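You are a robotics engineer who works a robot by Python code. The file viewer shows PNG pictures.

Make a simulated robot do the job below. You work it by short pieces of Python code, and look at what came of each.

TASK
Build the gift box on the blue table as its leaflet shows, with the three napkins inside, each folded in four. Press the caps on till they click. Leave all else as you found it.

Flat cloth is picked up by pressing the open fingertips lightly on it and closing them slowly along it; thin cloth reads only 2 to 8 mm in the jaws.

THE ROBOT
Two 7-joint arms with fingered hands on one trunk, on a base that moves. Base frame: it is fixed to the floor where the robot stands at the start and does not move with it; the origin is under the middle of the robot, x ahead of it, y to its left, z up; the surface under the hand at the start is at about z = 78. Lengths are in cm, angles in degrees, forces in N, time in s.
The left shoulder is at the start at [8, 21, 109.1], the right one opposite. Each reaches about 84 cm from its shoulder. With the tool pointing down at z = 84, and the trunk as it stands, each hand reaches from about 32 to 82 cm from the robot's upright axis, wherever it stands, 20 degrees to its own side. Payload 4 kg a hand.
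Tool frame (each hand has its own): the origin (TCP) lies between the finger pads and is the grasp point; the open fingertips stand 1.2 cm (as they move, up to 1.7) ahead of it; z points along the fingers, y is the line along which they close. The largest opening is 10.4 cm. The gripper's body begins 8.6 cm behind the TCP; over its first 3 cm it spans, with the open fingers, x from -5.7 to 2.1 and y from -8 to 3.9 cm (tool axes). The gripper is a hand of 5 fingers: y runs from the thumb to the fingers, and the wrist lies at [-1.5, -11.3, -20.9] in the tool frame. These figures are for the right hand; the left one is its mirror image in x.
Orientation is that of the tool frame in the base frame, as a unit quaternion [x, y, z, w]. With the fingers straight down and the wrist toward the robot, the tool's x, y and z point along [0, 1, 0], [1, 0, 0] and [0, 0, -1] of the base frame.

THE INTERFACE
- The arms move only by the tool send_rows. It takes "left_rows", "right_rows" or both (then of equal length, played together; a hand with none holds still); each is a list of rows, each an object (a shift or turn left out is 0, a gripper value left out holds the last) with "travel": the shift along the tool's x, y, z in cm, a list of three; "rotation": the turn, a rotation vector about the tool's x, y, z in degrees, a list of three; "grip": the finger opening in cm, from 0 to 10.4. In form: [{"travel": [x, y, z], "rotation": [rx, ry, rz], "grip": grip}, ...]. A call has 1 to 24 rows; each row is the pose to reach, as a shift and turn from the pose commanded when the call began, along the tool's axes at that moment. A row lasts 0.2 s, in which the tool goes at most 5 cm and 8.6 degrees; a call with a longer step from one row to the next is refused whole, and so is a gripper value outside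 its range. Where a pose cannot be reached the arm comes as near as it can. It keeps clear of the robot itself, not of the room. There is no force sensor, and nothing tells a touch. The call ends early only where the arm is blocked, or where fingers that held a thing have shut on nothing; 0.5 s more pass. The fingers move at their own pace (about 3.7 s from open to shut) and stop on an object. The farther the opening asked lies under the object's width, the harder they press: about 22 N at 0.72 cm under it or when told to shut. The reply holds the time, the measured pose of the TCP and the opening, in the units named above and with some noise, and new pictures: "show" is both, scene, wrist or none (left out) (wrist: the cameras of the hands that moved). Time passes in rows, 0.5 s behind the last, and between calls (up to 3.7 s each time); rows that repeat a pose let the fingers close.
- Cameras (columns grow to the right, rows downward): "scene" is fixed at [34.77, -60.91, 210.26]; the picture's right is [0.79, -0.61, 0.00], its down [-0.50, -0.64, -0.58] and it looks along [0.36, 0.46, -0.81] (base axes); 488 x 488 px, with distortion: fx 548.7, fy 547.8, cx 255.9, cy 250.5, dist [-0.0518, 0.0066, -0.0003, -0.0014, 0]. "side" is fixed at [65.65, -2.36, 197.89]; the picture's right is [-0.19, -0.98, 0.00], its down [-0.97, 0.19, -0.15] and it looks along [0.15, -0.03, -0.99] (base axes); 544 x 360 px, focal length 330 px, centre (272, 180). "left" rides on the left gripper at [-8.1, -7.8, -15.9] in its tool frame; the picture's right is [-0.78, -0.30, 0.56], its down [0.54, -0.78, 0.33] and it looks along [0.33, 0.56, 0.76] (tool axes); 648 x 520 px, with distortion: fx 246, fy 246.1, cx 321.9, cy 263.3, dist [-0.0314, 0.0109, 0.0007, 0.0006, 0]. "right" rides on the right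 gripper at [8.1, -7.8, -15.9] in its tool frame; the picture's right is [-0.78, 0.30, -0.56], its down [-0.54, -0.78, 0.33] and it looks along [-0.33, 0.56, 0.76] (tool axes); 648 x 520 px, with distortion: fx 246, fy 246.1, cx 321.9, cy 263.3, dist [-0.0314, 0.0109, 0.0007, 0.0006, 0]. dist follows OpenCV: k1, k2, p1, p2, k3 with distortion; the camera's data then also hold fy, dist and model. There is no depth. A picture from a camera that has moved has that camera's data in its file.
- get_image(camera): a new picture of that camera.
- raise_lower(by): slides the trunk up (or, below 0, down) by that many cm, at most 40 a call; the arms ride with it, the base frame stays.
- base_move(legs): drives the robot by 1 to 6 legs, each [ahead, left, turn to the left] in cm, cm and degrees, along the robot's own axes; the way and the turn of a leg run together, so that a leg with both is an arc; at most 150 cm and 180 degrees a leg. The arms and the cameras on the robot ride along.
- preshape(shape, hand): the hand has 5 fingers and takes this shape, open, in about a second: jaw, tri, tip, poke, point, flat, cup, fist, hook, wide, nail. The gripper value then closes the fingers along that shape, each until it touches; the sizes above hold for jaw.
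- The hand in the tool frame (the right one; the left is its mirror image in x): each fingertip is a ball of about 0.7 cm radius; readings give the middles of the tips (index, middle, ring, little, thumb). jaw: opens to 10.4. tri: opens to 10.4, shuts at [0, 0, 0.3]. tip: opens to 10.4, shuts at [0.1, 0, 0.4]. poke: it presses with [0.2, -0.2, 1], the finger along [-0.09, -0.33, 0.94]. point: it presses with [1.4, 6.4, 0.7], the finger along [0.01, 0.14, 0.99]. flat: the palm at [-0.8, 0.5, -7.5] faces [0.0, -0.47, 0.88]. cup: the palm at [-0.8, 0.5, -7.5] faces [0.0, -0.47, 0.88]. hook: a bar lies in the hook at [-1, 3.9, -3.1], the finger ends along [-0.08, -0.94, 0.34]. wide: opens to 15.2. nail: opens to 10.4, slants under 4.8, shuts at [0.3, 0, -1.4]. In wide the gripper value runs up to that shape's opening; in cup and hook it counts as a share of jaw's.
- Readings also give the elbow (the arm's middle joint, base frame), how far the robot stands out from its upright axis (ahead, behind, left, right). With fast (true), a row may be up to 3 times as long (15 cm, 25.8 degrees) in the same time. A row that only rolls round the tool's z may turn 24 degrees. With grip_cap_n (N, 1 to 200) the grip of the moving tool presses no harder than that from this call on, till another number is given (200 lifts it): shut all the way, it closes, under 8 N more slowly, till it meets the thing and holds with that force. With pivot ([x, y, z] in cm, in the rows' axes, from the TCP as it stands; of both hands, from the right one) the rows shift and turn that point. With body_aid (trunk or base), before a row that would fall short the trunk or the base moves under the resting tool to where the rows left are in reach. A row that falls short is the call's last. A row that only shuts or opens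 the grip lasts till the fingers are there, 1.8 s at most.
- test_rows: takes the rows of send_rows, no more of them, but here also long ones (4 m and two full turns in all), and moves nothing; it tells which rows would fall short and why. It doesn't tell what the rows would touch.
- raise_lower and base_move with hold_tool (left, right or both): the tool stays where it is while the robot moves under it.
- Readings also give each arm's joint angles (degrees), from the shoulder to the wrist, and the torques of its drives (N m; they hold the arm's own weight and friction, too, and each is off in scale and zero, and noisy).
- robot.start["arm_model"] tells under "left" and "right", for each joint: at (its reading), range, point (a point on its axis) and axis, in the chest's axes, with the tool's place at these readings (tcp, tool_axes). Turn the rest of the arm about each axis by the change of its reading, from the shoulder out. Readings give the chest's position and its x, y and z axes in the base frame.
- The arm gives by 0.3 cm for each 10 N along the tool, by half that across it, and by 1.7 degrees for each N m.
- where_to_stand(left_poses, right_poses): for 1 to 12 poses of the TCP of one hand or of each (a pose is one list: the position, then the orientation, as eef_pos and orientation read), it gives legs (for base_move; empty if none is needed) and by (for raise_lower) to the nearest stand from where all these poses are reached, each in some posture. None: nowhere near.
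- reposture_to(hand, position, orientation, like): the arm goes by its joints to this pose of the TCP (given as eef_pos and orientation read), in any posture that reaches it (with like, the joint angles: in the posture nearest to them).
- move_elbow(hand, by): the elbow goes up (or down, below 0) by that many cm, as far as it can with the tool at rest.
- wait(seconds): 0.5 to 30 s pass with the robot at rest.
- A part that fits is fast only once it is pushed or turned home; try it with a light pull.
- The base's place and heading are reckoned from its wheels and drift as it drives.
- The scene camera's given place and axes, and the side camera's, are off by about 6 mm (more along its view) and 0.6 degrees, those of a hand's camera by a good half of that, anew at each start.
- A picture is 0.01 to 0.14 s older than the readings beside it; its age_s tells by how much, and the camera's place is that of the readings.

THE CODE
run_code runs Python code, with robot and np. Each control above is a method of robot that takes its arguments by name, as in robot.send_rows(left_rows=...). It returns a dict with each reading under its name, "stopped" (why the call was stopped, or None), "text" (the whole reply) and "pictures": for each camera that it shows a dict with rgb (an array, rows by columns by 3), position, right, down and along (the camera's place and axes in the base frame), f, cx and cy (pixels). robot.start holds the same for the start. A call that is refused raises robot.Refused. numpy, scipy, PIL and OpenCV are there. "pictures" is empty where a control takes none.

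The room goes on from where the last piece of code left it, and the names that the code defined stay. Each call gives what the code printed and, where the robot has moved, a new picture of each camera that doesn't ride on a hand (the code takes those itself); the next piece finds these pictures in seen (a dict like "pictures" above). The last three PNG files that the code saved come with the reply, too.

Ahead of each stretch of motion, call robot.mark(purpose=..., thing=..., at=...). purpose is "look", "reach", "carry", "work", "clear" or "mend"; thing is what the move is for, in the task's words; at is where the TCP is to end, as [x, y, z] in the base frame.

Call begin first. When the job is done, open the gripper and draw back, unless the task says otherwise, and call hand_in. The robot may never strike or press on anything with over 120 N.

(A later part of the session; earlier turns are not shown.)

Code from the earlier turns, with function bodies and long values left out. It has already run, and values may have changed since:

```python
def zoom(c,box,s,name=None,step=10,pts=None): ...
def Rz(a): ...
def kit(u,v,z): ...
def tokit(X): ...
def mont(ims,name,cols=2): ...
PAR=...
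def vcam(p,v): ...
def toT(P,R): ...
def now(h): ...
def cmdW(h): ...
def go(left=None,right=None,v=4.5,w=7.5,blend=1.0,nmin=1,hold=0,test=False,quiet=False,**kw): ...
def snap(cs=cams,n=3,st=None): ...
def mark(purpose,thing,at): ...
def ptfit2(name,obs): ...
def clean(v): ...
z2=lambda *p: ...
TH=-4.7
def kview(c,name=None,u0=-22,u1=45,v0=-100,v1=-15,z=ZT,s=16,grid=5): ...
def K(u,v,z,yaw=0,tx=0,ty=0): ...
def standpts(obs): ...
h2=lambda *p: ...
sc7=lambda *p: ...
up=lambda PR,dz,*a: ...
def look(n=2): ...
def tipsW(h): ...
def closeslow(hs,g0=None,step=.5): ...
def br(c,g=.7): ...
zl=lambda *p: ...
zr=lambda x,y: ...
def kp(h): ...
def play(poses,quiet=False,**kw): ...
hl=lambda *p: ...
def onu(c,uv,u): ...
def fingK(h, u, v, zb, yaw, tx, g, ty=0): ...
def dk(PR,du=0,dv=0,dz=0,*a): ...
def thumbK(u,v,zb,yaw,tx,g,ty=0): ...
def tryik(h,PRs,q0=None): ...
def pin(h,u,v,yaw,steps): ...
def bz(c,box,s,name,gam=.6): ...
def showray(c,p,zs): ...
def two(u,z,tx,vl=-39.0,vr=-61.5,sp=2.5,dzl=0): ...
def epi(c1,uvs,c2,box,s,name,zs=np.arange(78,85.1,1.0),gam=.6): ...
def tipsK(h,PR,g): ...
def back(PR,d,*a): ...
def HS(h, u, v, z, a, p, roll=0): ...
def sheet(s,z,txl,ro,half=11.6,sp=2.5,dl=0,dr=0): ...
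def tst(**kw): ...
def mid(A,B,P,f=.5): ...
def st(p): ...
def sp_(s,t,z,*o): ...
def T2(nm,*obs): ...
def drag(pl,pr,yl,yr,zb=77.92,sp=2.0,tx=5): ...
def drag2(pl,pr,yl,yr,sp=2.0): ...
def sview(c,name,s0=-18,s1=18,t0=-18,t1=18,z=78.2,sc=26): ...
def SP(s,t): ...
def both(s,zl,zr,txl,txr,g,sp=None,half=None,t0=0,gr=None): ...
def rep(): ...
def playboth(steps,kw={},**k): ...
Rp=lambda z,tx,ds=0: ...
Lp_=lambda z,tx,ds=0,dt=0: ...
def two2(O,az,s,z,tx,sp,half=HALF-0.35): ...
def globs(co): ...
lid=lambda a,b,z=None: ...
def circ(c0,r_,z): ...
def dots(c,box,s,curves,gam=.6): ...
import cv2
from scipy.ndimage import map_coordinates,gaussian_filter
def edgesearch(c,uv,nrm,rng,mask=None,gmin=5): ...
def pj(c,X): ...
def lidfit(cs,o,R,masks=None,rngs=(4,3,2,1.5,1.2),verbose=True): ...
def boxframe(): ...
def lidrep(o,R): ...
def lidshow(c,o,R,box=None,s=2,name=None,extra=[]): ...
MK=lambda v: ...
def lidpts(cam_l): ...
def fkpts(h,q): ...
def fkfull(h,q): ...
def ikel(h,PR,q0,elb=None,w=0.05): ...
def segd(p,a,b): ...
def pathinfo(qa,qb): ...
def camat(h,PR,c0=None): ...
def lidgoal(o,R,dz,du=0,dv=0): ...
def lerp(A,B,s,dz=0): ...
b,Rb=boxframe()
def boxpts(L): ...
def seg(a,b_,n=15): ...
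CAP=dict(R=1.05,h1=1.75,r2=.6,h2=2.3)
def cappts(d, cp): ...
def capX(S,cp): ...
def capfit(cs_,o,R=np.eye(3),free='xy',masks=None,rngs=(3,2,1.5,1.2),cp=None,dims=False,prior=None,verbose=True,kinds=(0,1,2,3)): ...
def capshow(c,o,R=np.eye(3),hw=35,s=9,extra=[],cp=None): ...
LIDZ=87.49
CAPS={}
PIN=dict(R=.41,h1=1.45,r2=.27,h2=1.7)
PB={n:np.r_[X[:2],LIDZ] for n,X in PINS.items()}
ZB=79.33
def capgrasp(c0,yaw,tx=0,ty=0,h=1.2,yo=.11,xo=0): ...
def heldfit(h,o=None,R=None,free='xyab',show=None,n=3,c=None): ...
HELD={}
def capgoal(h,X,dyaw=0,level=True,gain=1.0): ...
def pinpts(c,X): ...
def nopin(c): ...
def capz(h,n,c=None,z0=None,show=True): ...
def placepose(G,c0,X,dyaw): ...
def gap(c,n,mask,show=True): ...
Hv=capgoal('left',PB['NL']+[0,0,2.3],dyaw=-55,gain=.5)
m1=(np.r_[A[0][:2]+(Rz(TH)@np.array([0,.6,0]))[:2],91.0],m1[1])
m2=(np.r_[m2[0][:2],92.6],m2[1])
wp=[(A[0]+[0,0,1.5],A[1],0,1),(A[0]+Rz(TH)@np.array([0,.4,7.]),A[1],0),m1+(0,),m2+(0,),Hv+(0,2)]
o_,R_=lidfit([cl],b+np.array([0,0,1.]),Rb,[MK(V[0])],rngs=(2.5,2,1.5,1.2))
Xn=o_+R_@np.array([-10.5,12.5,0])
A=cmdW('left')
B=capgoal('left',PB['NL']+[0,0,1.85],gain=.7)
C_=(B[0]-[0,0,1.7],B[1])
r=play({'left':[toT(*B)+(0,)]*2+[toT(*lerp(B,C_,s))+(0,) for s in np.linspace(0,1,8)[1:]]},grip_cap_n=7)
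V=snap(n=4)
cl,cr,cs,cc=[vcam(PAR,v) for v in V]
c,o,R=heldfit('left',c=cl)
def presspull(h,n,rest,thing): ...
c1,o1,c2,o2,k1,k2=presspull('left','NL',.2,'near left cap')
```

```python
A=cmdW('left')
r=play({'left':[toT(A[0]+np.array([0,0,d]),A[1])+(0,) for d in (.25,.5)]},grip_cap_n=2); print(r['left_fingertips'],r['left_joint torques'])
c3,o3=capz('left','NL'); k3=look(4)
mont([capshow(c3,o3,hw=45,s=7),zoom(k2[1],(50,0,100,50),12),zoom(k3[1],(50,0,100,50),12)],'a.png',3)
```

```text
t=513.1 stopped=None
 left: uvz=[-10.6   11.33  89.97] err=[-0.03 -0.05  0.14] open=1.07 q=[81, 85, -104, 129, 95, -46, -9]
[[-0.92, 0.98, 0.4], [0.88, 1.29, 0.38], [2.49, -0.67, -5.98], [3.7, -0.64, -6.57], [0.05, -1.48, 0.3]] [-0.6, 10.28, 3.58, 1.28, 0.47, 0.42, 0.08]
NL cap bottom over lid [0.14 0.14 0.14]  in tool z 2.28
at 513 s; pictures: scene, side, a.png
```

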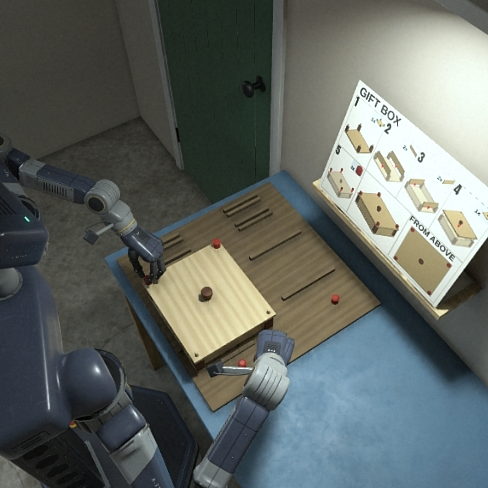

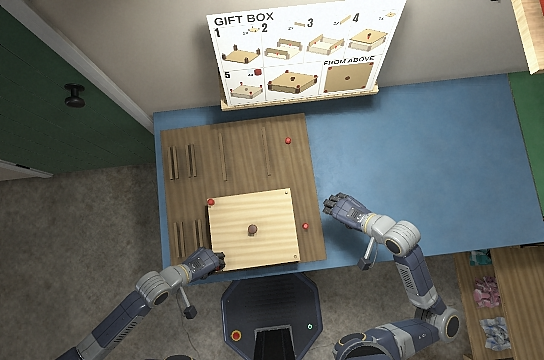

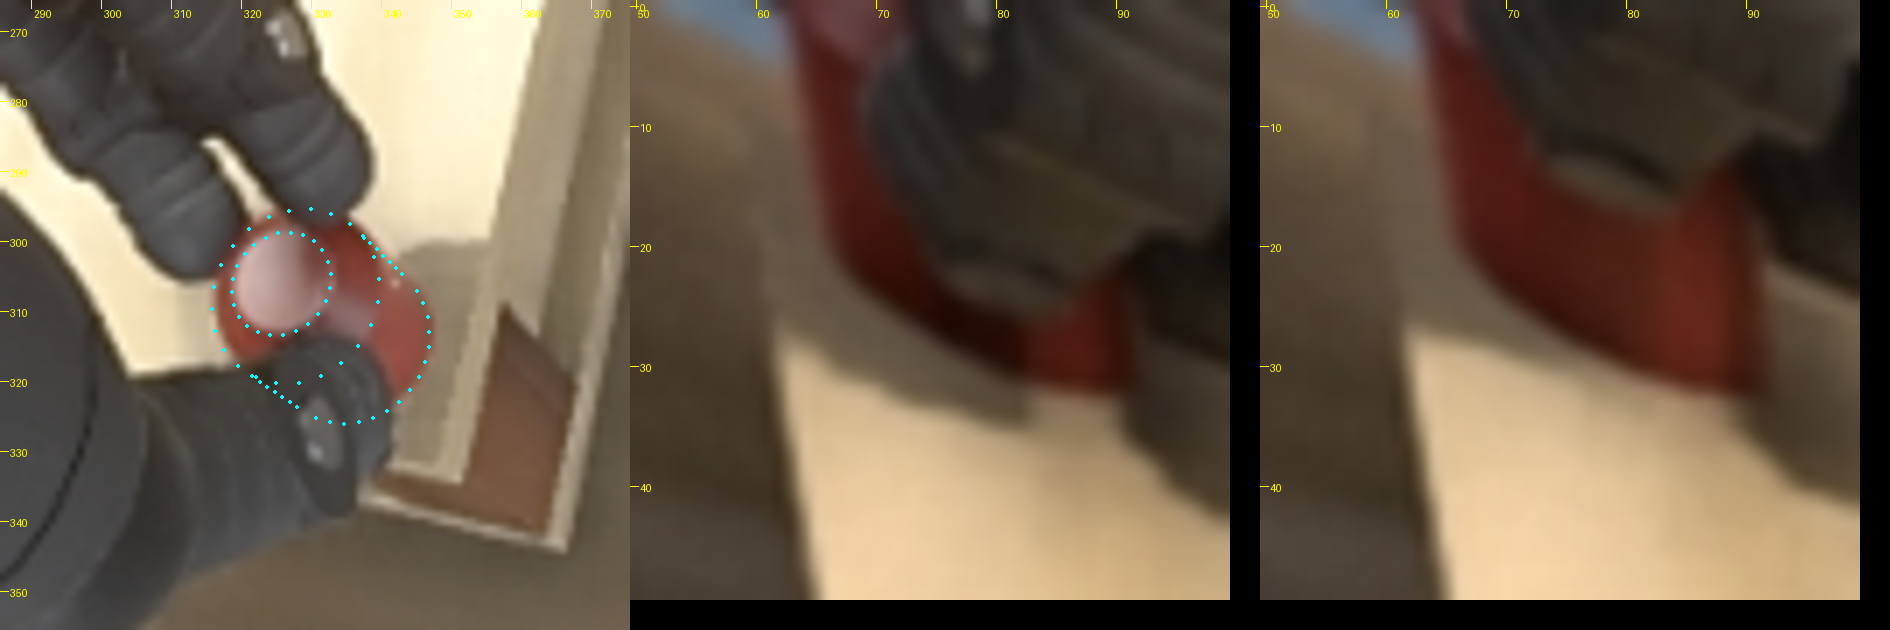

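```python
G=capgrasp(CAPS['NR'],0,-2,5); Hn=(G[0]+Rz(TH)@np.array([0,-.8,6.5]),G[1]); print(np.round(Rz(TH).T@G[1][:,2],2))
tryik('right',[Hn,G]+[placepose(G,CAPS['NR'],PB['NR']+[0,0,dz],dy) for dy in (60,75) for dz in (2.4,0)])
for dy in (60,75):
    tst(right=[Hn,G,(G[0]+[0,0,11],G[1]),placepose(G,CAPS['NR'],PB['NR']+[0,0,2.4],dy),placepose(G,CAPS['NR'],PB['NR']+[0,0,-1.2],dy)])
A=cmdW('left'); LR=K(-5,25,97,-50,-8,-5)
tst(left=[(A[0]+[0,0,3],A[1]),LR])
```

```text
[ 0.03  0.09 -1.  ]
[ -1.  -20.   87.3] (array([ 64.93,  77.58, -89.03, 131.2 ,  47.65, -78.48,  67.8 ]), np.float64(0.0008696180618645108), np.float64(15.802907468623431), array([ 41.09, -44.22, 102.6 ]))
[ -1.  -19.2  80.8] (array([  66.11,   69.11, -103.86,  128.25,   31.19,  -72.52,   70.27]), np.float64(0.0007302186302395677), np.float64(18.747799941156643), array([ 40.22, -43.32,  98.83]))
[-10.5 -13.9  91.4] (array([ 68.88,  74.3 , -74.62, 131.9 ,  92.06, -72.82,   2.26]), np.float64(0.0008139617506433911), np.float64(15.09978313272859), array([ 39.05, -44.15, 100.45]))
[-10.5 -13.9  89. ] (array([ 71.06,  72.28, -81.35, 132.23,  87.54, -69.32,   0.02]), np.float64(0.0008943046407554069), np.float64(14.769932725756604), array([ 37.87, -44.13,  99.66]))
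[-10.4 -13.9  91.4] (array([ 66.01,  75.27, -74.95, 125.17, 102.22, -74.76, -16.12]), np.float64(0.00046230787727136196), np.float64(21.830217528876915), array([ 40.5 , -43.95, 100.96]))
[-10.4 -13.9  89. ] (array([ 67.68,  72.82, -80.4 , 125.46,  98.34, -72.24, -18.5 ]), np.float64(0.0005075838338055223), np.float64(21.538586181848686), array([ 39.55, -43.87,  99.91]))
['20 rows; every row is in reach']
['22 rows; every row is in reach']
['5 rows; every row is in reach']
at 513 s; pictures: scene, side
```

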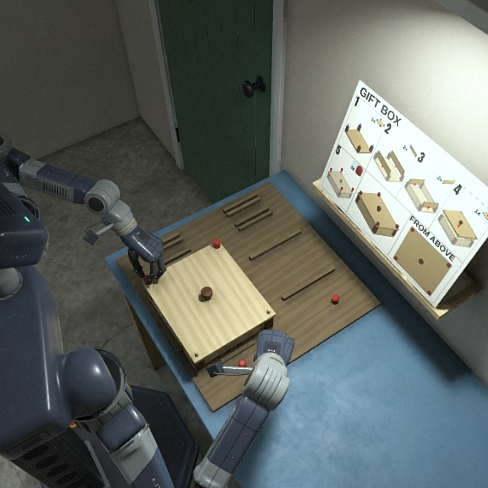

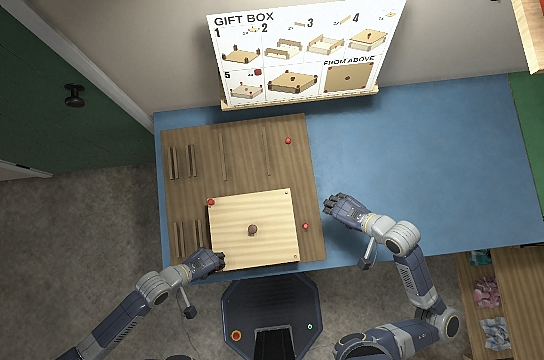

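```python
A=cmdW('left'); mark('clear','near left cap',LR[0])
r=go(left=[(A[0]+[0,0,.4],A[1],4.5,.2),(A[0]+[0,0,3.5],A[1],6),LR+(8,)],v=3.5,grip_cap_n=200)
CR=look(3)[1]; CAPS['NR']=capfit([CR],CAPS['NR'])[0]
G=capgrasp(CAPS['NR'],0,-2,5,h=1.35,yo=.07); G=(G[0]+[.06,0,-.13],G[1]); Hn=(G[0]+Rz(TH)@np.array([0,-.5,7]),G[1])
mark('reach','near right cap',G[0])
r=robot.preshape(shape='tri',hand='right'); LAST=r; print(r['right_fingertips'])
A=cmdW('right'); rows=[]
for i in range(1,10):
    t=i/9; P,R=lerp(A,Hn,t); P[:2]=A[0][:2]+(Hn[0][:2]-A[0][:2])*np.sin(t*np.pi/2); rows.append(toT(P,R)+(3.3,))
for s in (.17,.36,.55,.72,.86,.95,1): P,R=lerp(Hn,G,s); P[:2]=Hn[0][:2]+(G[0][:2]-Hn[0][:2])*min(1,1.5*s); rows.append(toT(P,R)+(3.3,))
r=play({'right':rows},grip_cap_n=200); print(r['right_fingertips'])
CR=look(3)[1]; o,_=capfit([CR],CAPS['NR'],rngs=(3,2,1.5,1.2))
P,R=now('right'); print('cap axis at 1.35 in tool',R.T@(o+[0,0,1.35]-P))
capshow(CR,o,hw=70,s=7).save('a.png')
```

```text
t=515.9 stopped=None
 left: uvz=[-5.08 24.93 97.18] err=[-0.08 -0.07  0.18] open=8.18 q=[99, 85, -85, 115, 118, -62, -38]
capfit [(61, 0.19)] kit [ -0.86 -19.2   79.28] tilt [0. 0.] 
[[0.78, 5.77, 0.29], [-0.94, 5.83, 0.36], [-2.39, -0.71, -5.34], [-3.61, -0.97, -5.69], [0.03, -5.85, 0.16]]
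t=521.2 stopped=None
 right: uvz=[ -0.83 -19.06  80.8 ] err=[ 0.05  0.16 -0.  ] open=3.55 q=[84, 39, -112, 123, 13, -71, 46]
[[0.8, 2.31, 0.36], [-0.94, 2.36, 0.46], [-2.47, -0.67, -5.51], [-3.7, -0.92, -6.22], [-0.02, -2.5, 0.31]]
capfit [(23, 0.46)] kit [ -0.92 -19.21  79.28] tilt [0. 0.] 
cap axis at 1.35 in tool [-0.16 -0.1   0.15]
at 521 s; pictures: scene, side, a.png
```

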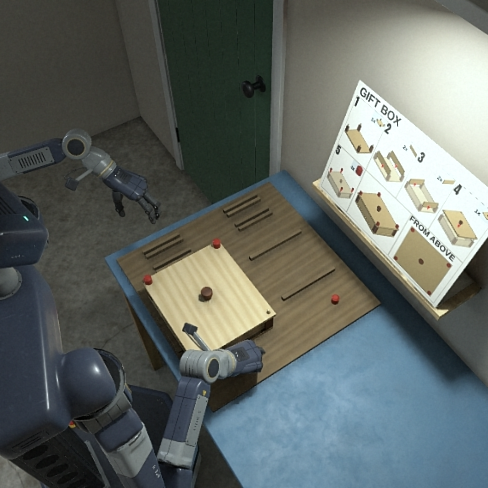

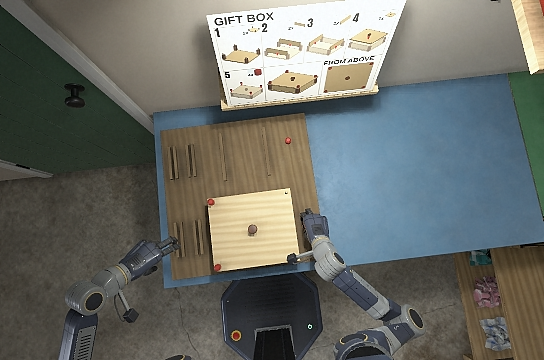

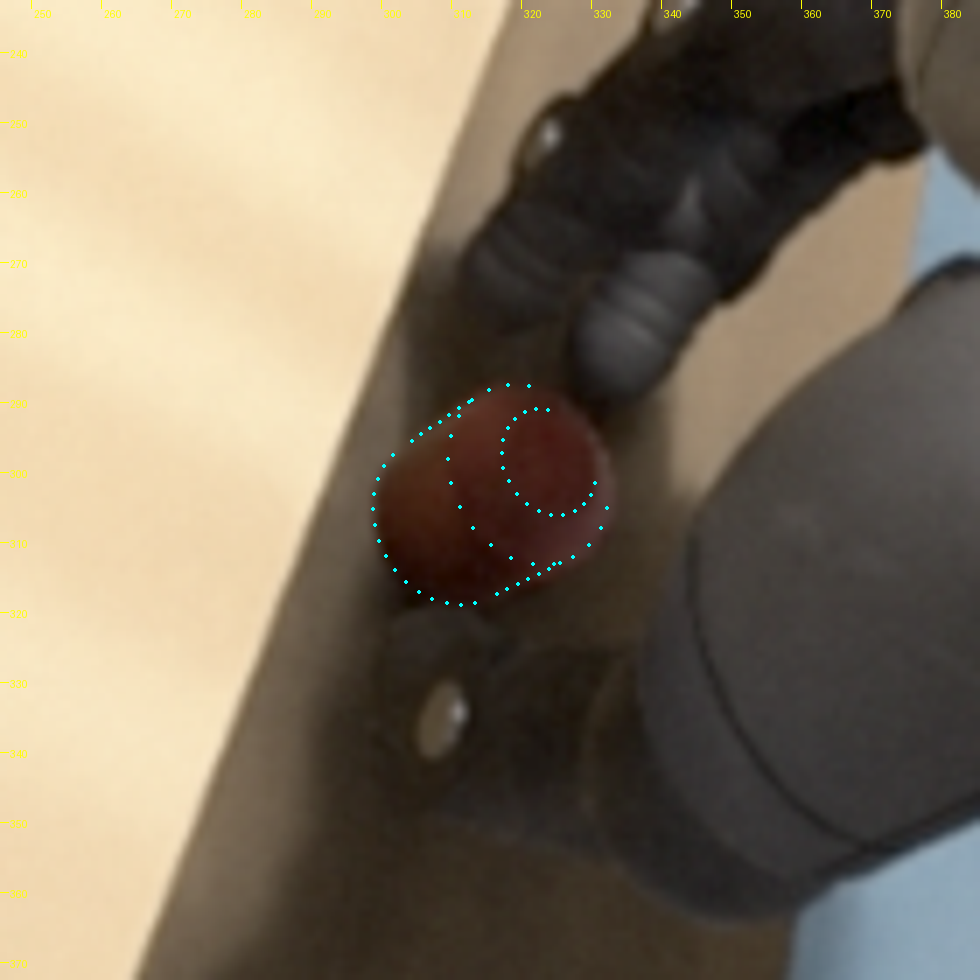

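```python
A=cmdW('right'); B=(A[0]+A[1]@np.array([-.12,-.14,-.17]),A[1])
r=play({'right':[toT(*B)+(3.3,)]+[toT(*B)+(0,)]*6},grip_cap_n=7); print(r['right_fingertips'],fkpts('right',r['right_joint angles'])[3])
def bright(c,g=2.2):
    c=dict(c); c.pop('blur',None); c['rgb']=(255*(c['rgb']/255.)**.55).astype(np.uint8); return c
def heldfit(h,o=None,R=None,free='xyab',n=4,c=None,rngs=(3,2,1.5,1.2)):
    c=c or look(n)[0 if h=='left' else 1]; P,Rh=now(h)
    if o is None: o=P+Rh@HELD[h][0]; R=Rh@HELD[h][1]
    rgb=gaussian_filter(c['rgb'].astype(float),(.7,.7,0)); red=(rgb[...,0]>1.55*rgb[...,1])&(rgb[...,0]>1.6*rgb[...,2])&(rgb[...,0]-rgb[...,1]>13)
    m=~(cv2.dilate(red.astype(np.uint8),np.ones((7,7),np.uint8))>0)
    o,R=capfit([bright(c)],o,R,free=free,masks=[m],rngs=rngs)
    print('  bottom in tool',np.round(Rh.T@(o-P),2),'axis',np.round(Rh.T@R[:,2],3))
    HELD[h]=(Rh.T@(o-P),Rh.T@R); return c,o,R
c,o,R=heldfit('right',np.r_[o[:2],79.31],np.eye(3),n=6)
capshow(bright(c),o,R,hw=45,s=11).save('a.png')
```

```text
t=523.9 stopped=None
 right: uvz=[ -0.97 -19.27  81.01] err=[0.06 0.08 0.05] open=1.59 q=[84, 39, -112, 123, 13, -71, 46]
[[0.82, 1.55, 0.42], [-0.9, 1.04, 0.34], [-2.49, -0.65, -6.28], [-3.68, -0.71, -6.92], [0.02, -1.55, 0.27]] [-33.75 -43.27  93.08]
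capfit [(45, 0.43)] kit [ -0.95 -19.17  79.31] tilt [2.3 1.5] 
  bottom in tool [-0.04 -0.05  1.7 ] axis [ 0.11  0.08 -0.99]
at 524 s; pictures: scene, side, a.png
```

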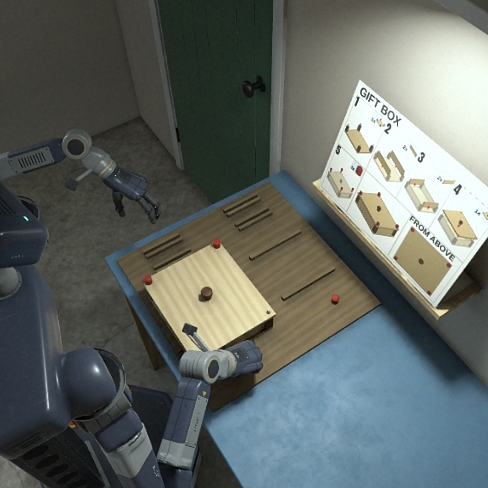

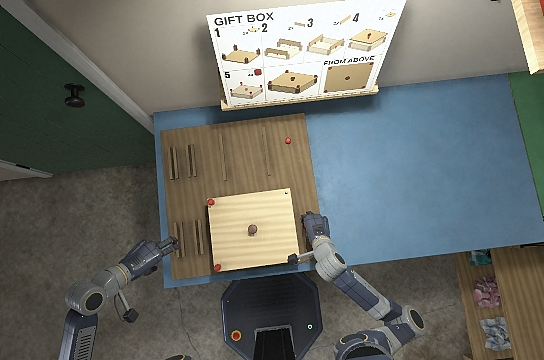

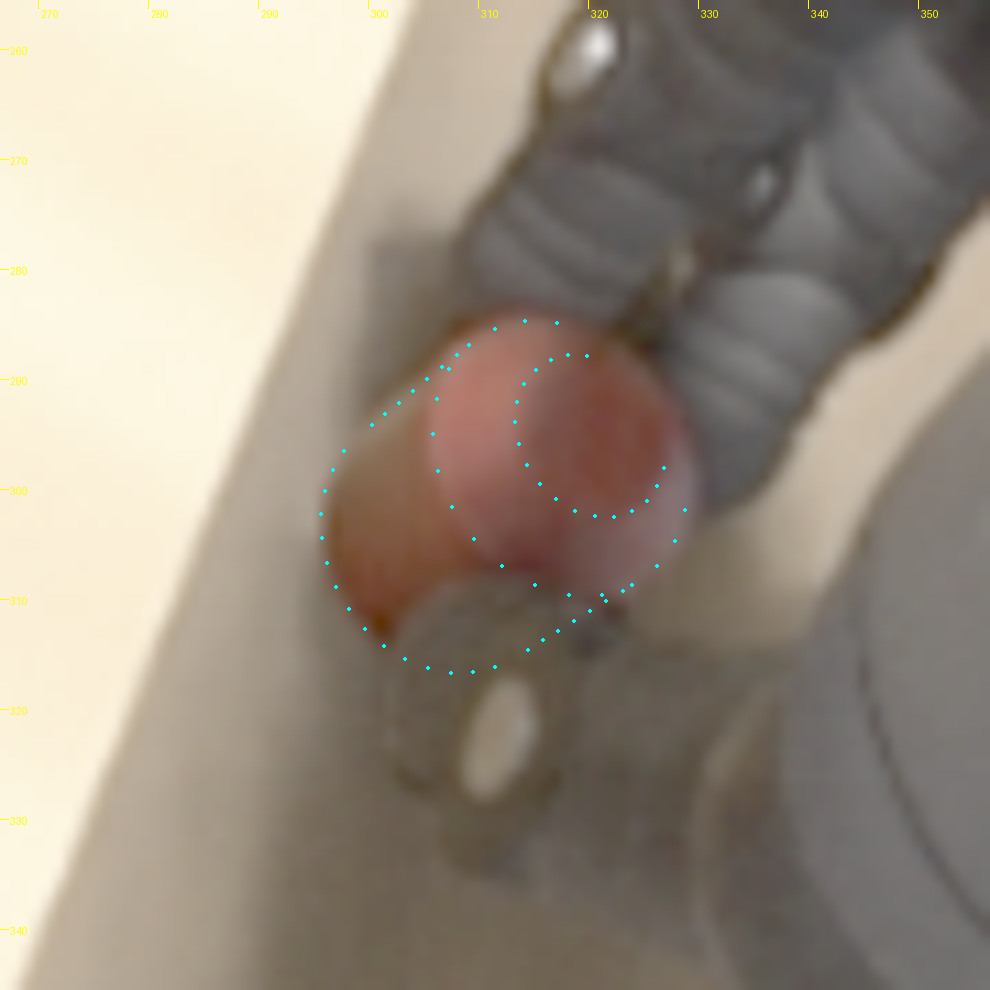

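```python
PB['NR']=kit(-10.36,-13.72,LIDZ)
A=cmdW('right'); Hv=capgoal('right',PB['NR']+[0,0,2.3],dyaw=65,gain=.4); print(tokit(Hv[0]))
m1=lerp(A,Hv,.2); m1=(np.r_[A[0][:2]+(Rz(TH)@np.array([-.5,-.3,0]))[:2],90.8],m1[1]); m2=lerp(A,Hv,.7); m2=(np.r_[m2[0][:2],92.6],m2[1])
wp=[(A[0]+[0,0,1.5],A[1],0,1),(A[0]+Rz(TH)@np.array([0,-.3,6.5]),A[1],0),m1+(0,),m2+(0,),Hv+(0,2)]
tst(right=wp)
mark('carry','near right cap',Hv[0]-[0,0,2.3])
r=go(right=wp,v=3,grip_cap_n=7); print(r['right_fingertips'])
V=snap(n=5); cl,cr,cs,cc=[vcam(PAR,v) for v in V]
c,o,R=heldfit('right',c=cr)
o_,R_=lidfit([cr],b+np.array([0,0,1.]),Rb,[MK(V[1])],rngs=(2.5,2,1.5,1.2)); lidrep(o_,R_)
Xn=o_+R_@np.array([-10.5,-12.5,0]); Xn=Xn+(cr['position']-Xn)*(LIDZ+.02-Xn[2])/(cr['position'][2]-Xn[2])
print('cap bottom - pin base',np.round(Rz(TH).T@(o-PB['NR']),2),'by lid in this view',np.round(Rz(TH).T@(o-Xn),2))
mont([capshow(cr,o,R,hw=50,s=9,extra=[pinpts(cr,Xn)]),capshow(cl,o,R,hw=25,s=18,extra=[pinpts(cl,PB['NR'])])],'a.png')
```

```text
[-10.32 -13.89  91.44]
['12 rows; every row is in reach']
t=526.8 stopped=None
 right: uvz=[-10.27 -13.84  91.5 ] err=[0.06 0.05 0.06] open=1.59 q=[76, 55, -86, 130, 80, -76, -14]
[[0.82, 1.55, 0.42], [-0.9, 1.04, 0.34], [-2.44, -0.47, -6.41], [-3.76, -0.59, -6.83], [0.02, -1.55, 0.27]]
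capfit [(50, 0.37)] kit [-10.34 -13.78  89.8 ] tilt [-0.3  3.2] 
  bottom in tool [-0.08 -0.07  1.69] axis [ 0.13  0.1  -0.99]
lidfit [(135, 0.18)]
 lid top centre in box frame [ 0.24 -0.57  1.05] rot [1.55 0.54 0.59]
cap bottom - pin base [ 0.02 -0.06  2.31] by lid in this view [-0.15  0.72  2.29]
at 527 s; pictures: scene, side, a.png
```

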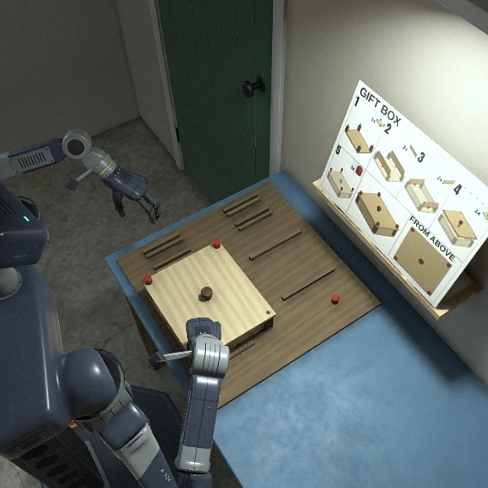

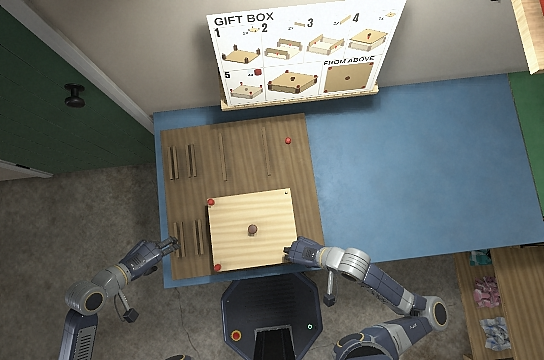

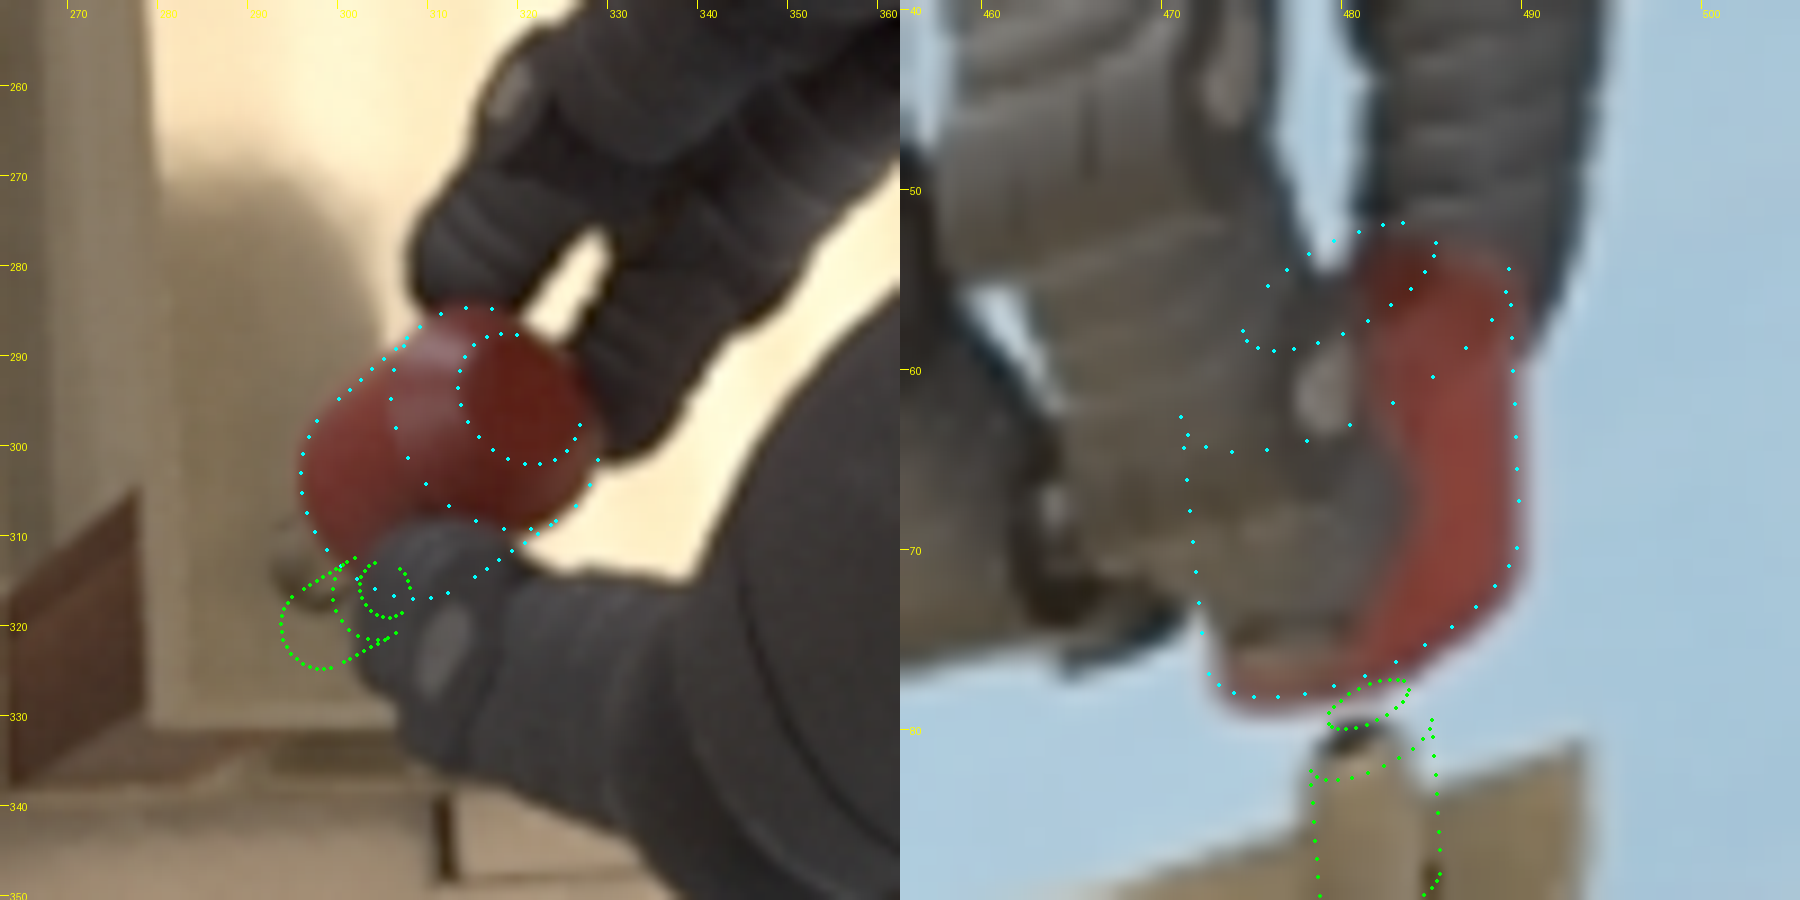

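```python
def hole(X,r=.49): 
    a=np.linspace(0,2*np.pi,24,endpoint=False); return X+np.c_[r*np.cos(a),r*np.sin(a),0*a]
I1=dots(bright(cr),(280,295,315,335),24,[hole(PB['NR']),pinpts(cr,PB['NR'])],gam=1.3)
I2=dots(cl,(465,65,500,105),24,[hole(PB['NR']),pinpts(cl,PB['NR']),o+capX(cappts(R.T@(cl['position']-o),CAP),CAP)[0]@R.T],gam=1)
mont([I1,I2],'a.png')
for c_ in (cr,cl):
    p0=pj(c_,PB['NR'][None])[0]; print(p0,[np.round(pj(c_,(PB['NR']+Rz(TH)@np.array(d))[None])[0]-p0,2) for d in ([.1,0,0],[0,.1,0],[0,0,.1])])
```

```text
[295.46 311.84] [array([1.  , 0.03]), array([-0.08, -1.07]), array([ 0.46, -0.3 ])]
[482.19  88.95] [array([-0.8 ,  0.24]), array([-0.1 ,  0.43]), array([-0.04, -0.67])]
at 527 s; pictures: a.png
```

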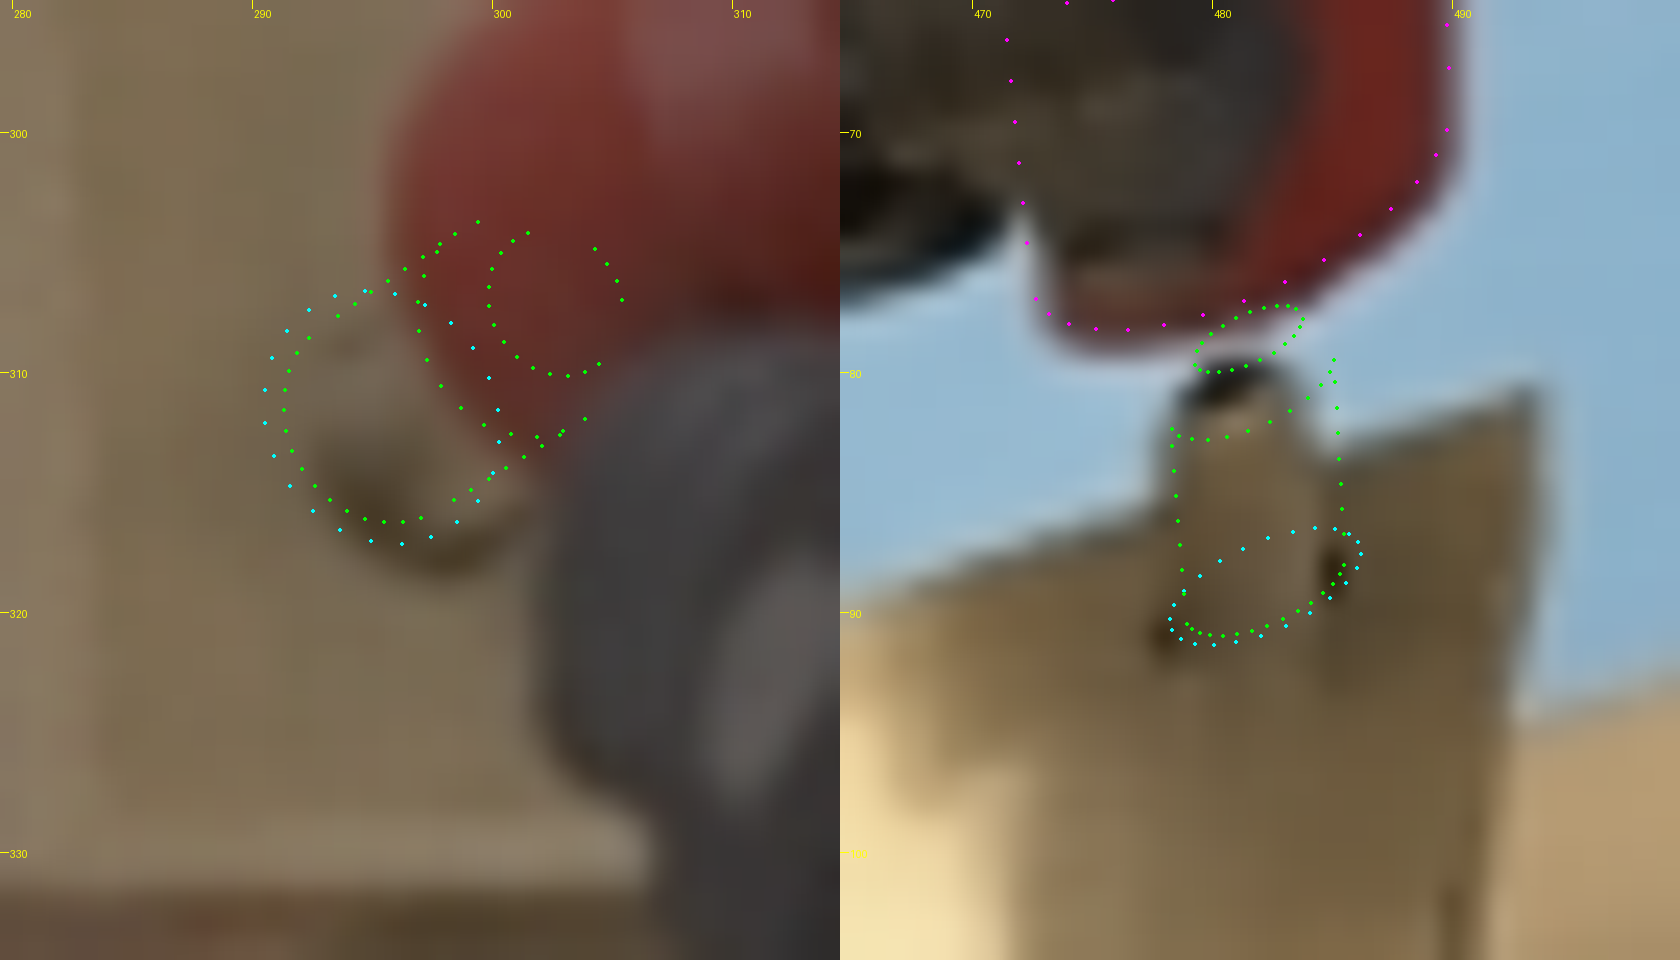

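```python
PB['NR']=PB['NR']+Rz(TH)@np.array([.15,-.1,0])
A=cmdW('right'); B=capgoal('right',PB['NR']+[0,0,1.85],gain=.7); C_=(B[0]-[0,0,1.55],B[1])
r=play({'right':[toT(*B)+(0,)]*2+[toT(*lerp(B,C_,s))+(0,) for s in np.linspace(0,1,7)[1:]]},grip_cap_n=7); print(r['right_fingertips'],r['right_joint torques'])
V=snap(n=4); cl,cr,cs,cc=[vcam(PAR,v) for v in V]
c,o,R=heldfit('right',c=cr); print('cap bottom - pin base',np.round(Rz(TH).T@(o-PB['NR']),2))
mont([capshow(cr,o,R,hw=50,s=9),zoom(cl,(457,55,507,105),18)],'a.png')
```

```text
t=528.7 stopped=None
 right: uvz=[-10.15 -13.99  89.46] err=[0.04 0.01 0.04] open=1.63 q=[81, 51, -92, 128, 78, -74, -20]
[[0.82, 1.55, 0.42], [-0.9, 1.04, 0.34], [-2.44, -0.47, -6.41], [-3.76, -0.59, -6.83], [0.02, -1.55, 0.27]] [1.24, 6.58, 4.45, 2.0, 0.41, 0.97, 0.12]
capfit [(47, 0.39)] kit [-10.25 -13.8   87.77] tilt [ 0.9 -0.8] 
  bottom in tool [-0.01 -0.02  1.7 ] axis [ 0.09  0.08 -0.99]
cap bottom - pin base [-0.04  0.02  0.28]
at 529 s; pictures: scene, side, a.png
```

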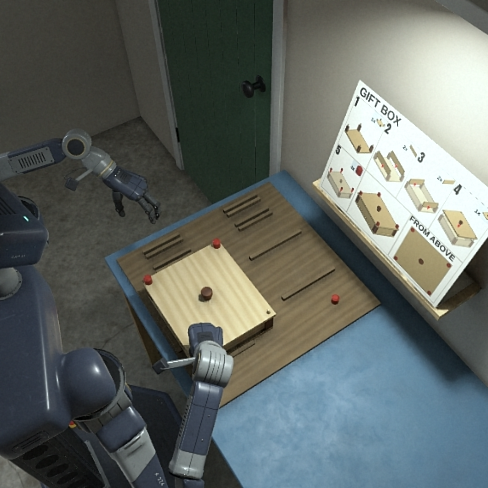

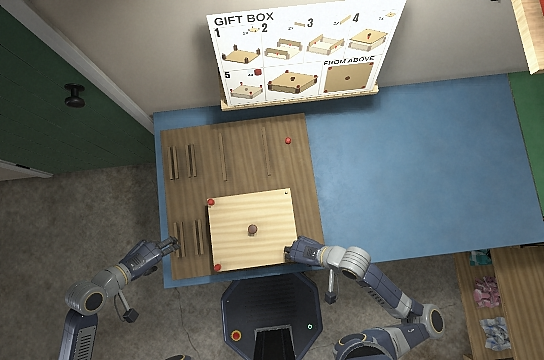

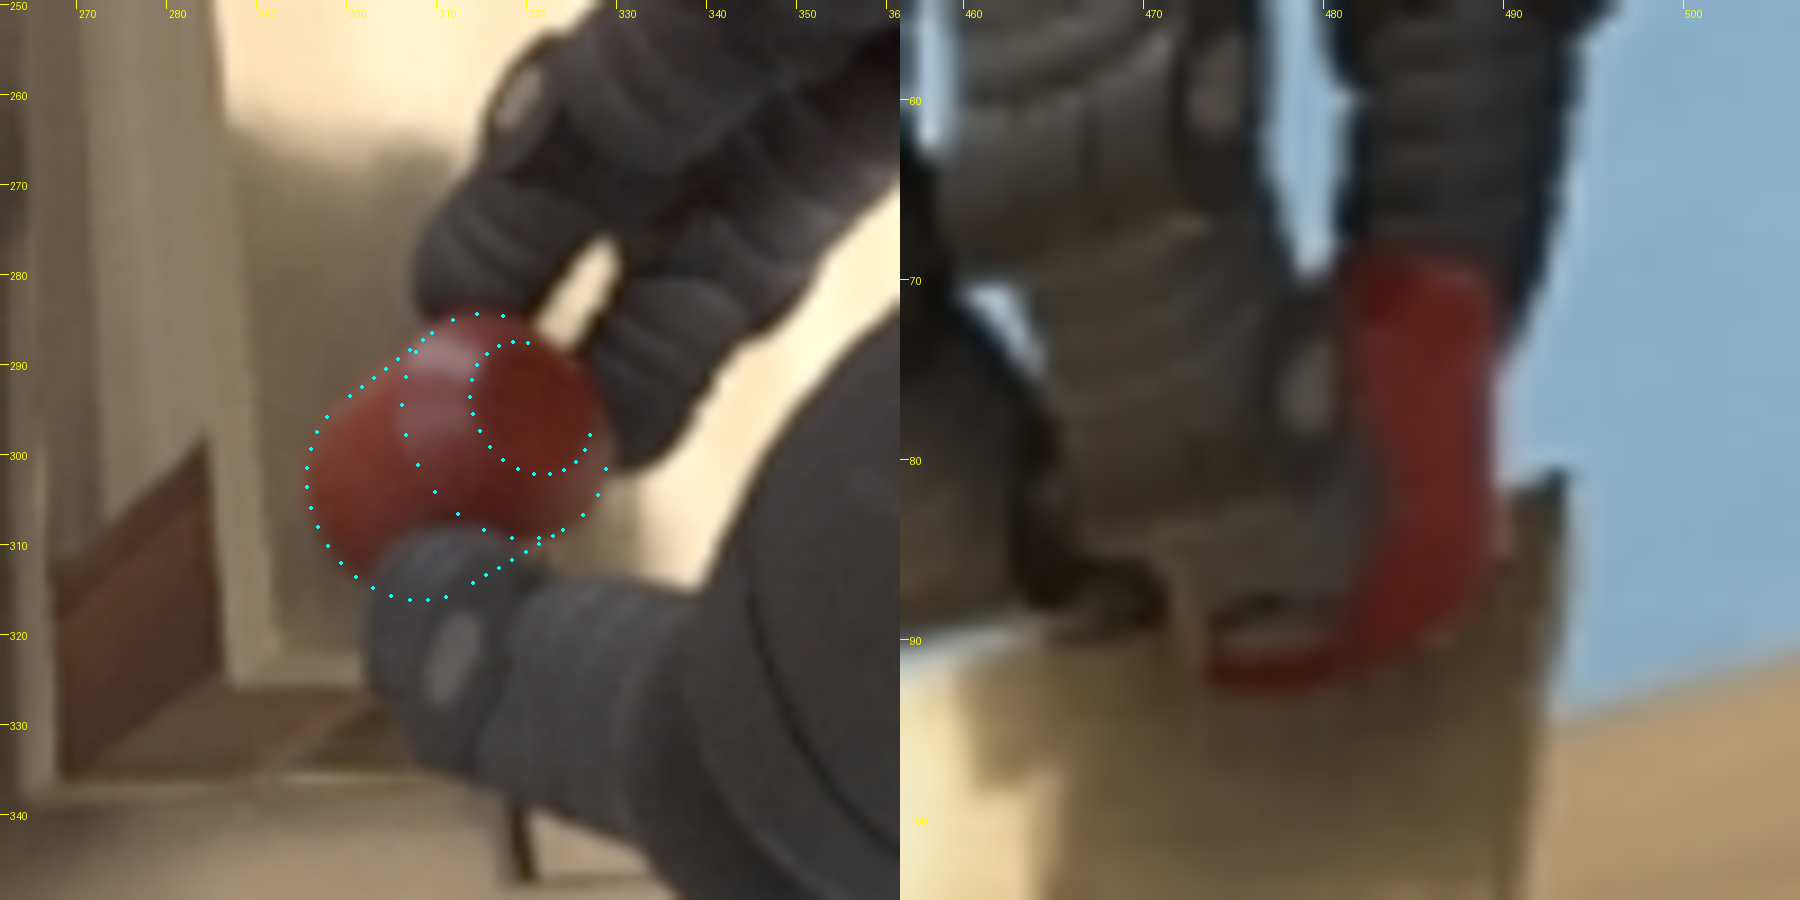

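```python
def presspull(h,n,rest,thing,hy=.05):
    A=cmdW(h); mark('work',thing,A[0]-[0,0,rest])
    D=rest+1.6
    r=play({h:[toT(A[0]-np.array([0,0,d]),A[1])+(0,) for d in [rest*.6,rest]+list(np.linspace(rest,D,6)[1:])]},grip_cap_n=200); print(r[h+'_fingertips'][:2],r[h+'_fingertips'][4],r[h+'_joint torques'])
    k1=look(4); c1,o1=capz(h,n,c=k1[1]); 
    A=cmdW(h); e=now(h)[0][2]-A[0][2]-hy
    r=play({h:[toT(A[0]+np.array([0,0,d]),A[1])+(0,) for d in [e*.4,e*.75,e,e+.2,e+.45,e+.7,e+.95,e+1.15]]},grip_cap_n=2); print(r[h+'_fingertips'][:2],r[h+'_fingertips'][4],r[h+'_joint torques'])
    k2=look(4); c2,o2=capz(h,n,c=k2[1])
    return c1,o1,c2,o2,k1,k2
c1,o1,c2,o2,k1,k2=presspull('right','NR',.25,'near right cap')
mont([capshow(c1,o1,hw=45,s=7),capshow(c2,o2,hw=45,s=7),zoom(k1[0],(457,55,507,105),12),zoom(k2[0],(457,55,507,105),12)],'a.png')
```

```text
t=530.3 stopped=None
 right: uvz=[-10.   -14.01  88.6 ] err=[ 0.19 -0.01  1.03] open=1.26 q=[83, 50, -95, 128, 76, -73, -22]
[[0.85, 1.39, 0.4], [-0.81, 1.01, 0.26]] [-0.17, -1.21, 0.18] [-0.71, 5.89, -4.82, -2.37, -0.55, -1.74, -0.21]
NR cap bottom over lid [0. 0. 0.]  in tool z 1.13
t=532.4 stopped=None
 right: uvz=[-10.13 -13.92  89.69] err=[ 0.06  0.07 -0.  ] open=1.22 q=[80, 51, -91, 128, 78, -75, -20]
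[[0.86, 1.61, 0.52], [-0.87, 1.08, 0.47]] [0.0, -1.56, 0.27] [0.54, 7.17, 5.11, 2.27, 0.85, 0.96, 0.21]
NR cap bottom over lid [-0.1  -0.1   0.42]  in tool z 2.29
at 532 s; pictures: scene, side, a.png
```

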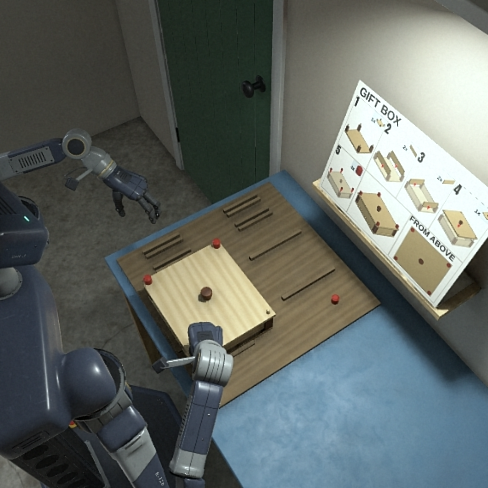

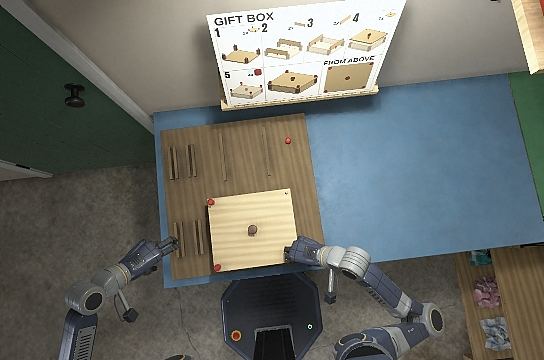

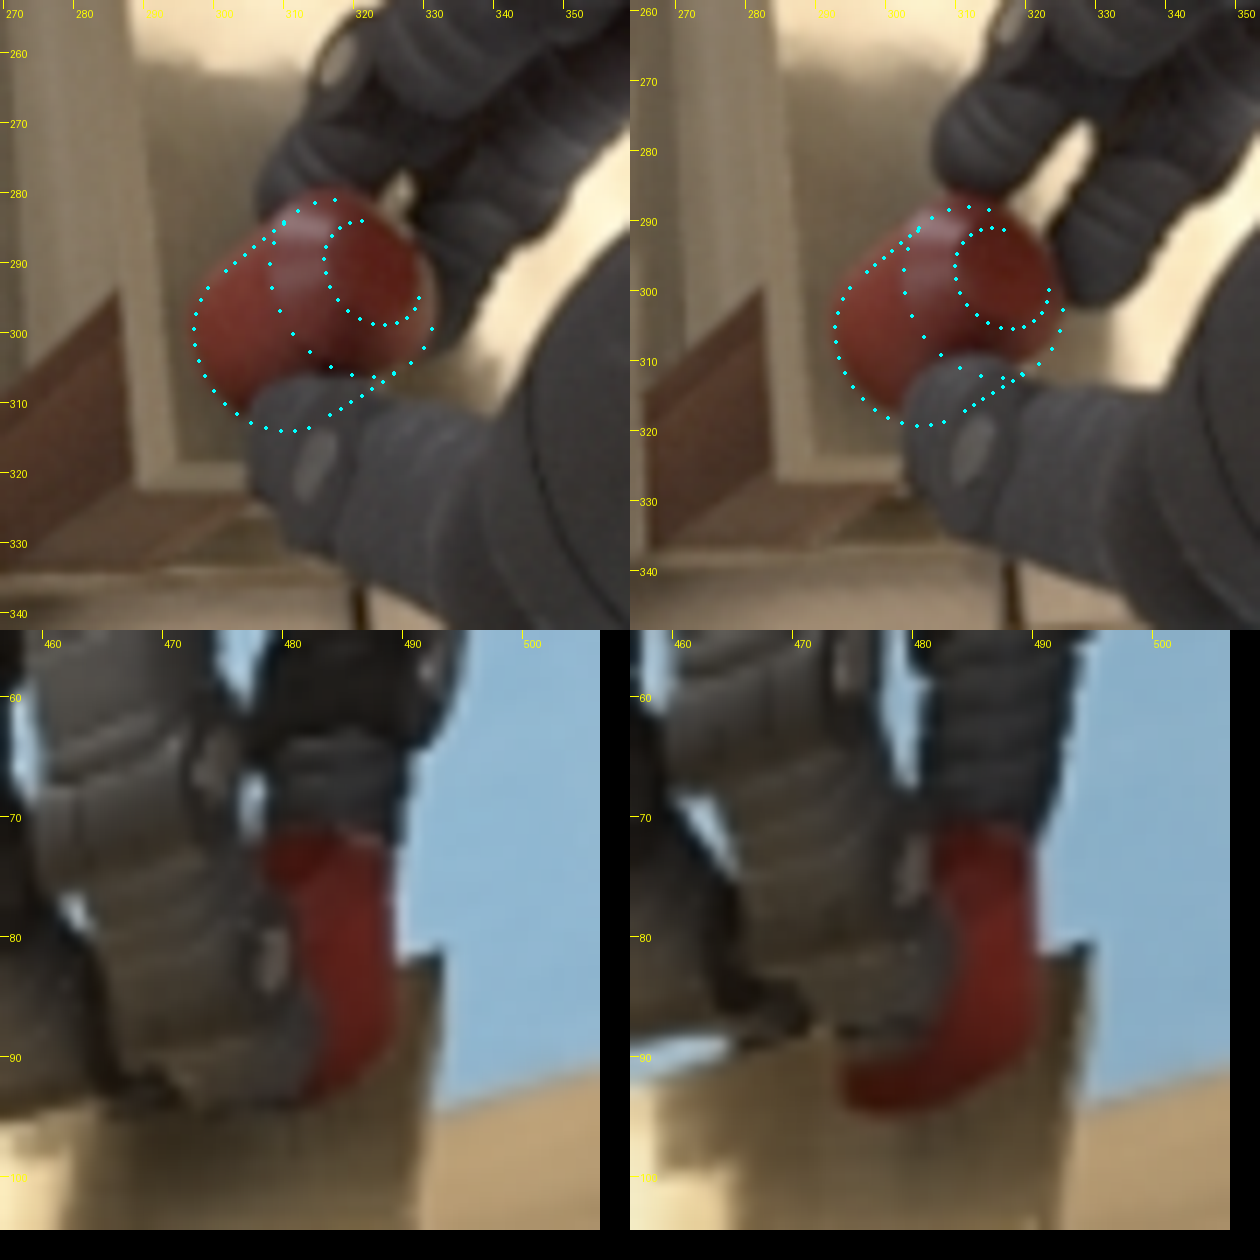

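```python
V=snap(n=4); cl,cr,cs,cc=[vcam(PAR,v) for v in V]
for cset in ([cl],[cr],[cs,cc],[cl,cs,cc]):
    try: o,_=capfit(cset,np.r_[CAPS['FR'][:2],ZB],rngs=(2,1.5,1.2))
    except Exception as e: print(e)
CAPS['FR']=o
G=capgrasp(CAPS['FR'],18,-2,0,h=1.35,yo=.03,xo=-.05); G=(G[0]-[0,0,.04],G[1])
A=cmdW('right')
wp=[(A[0]+[0,0,.4],A[1],3.8,.2),(A[0]+[0,0,3.2],A[1],3.8),K(8,-19,92.5,40,-3,2)+(3.6,),K(26,-17.8,87,21,-2,0)+(3.6,),(G[0]+[0,0,3.2],G[1],3.6,2.5),G+(3.6,1.2)]
tst(right=wp); tryik('right',[G])
mark('clear','near right cap',wp[1][0])
r=go(right=wp[:1],v=3.5,grip_cap_n=200,quiet=True) if False else None
```

```text
capfit [(49, 0.19)] kit [ 30.59 -16.98  79.33] tilt [0. 0.] 
capfit [] kit [ 30.39 -17.02  79.33] tilt [0. 0.] 
capfit [(46, 0.48), (66, 0.21)] kit [ 30.32 -16.94  79.33] tilt [0. 0.] 
capfit [(46, 0.49), (44, 0.68), (65, 0.23)] kit [ 30.37 -16.91  79.33] tilt [0. 0.] 
['16 rows; every row is in reach']
[ 30.3 -16.9  80.9] (array([ 18.27,  71.2 , -64.45,  44.43,  56.66, -54.42,   3.36]), np.float64(0.0002098642666524905), np.float64(42.43016785382816), array([ 58.1 , -28.85,  98.67]))
at 532 s; pictures: scene, side
```

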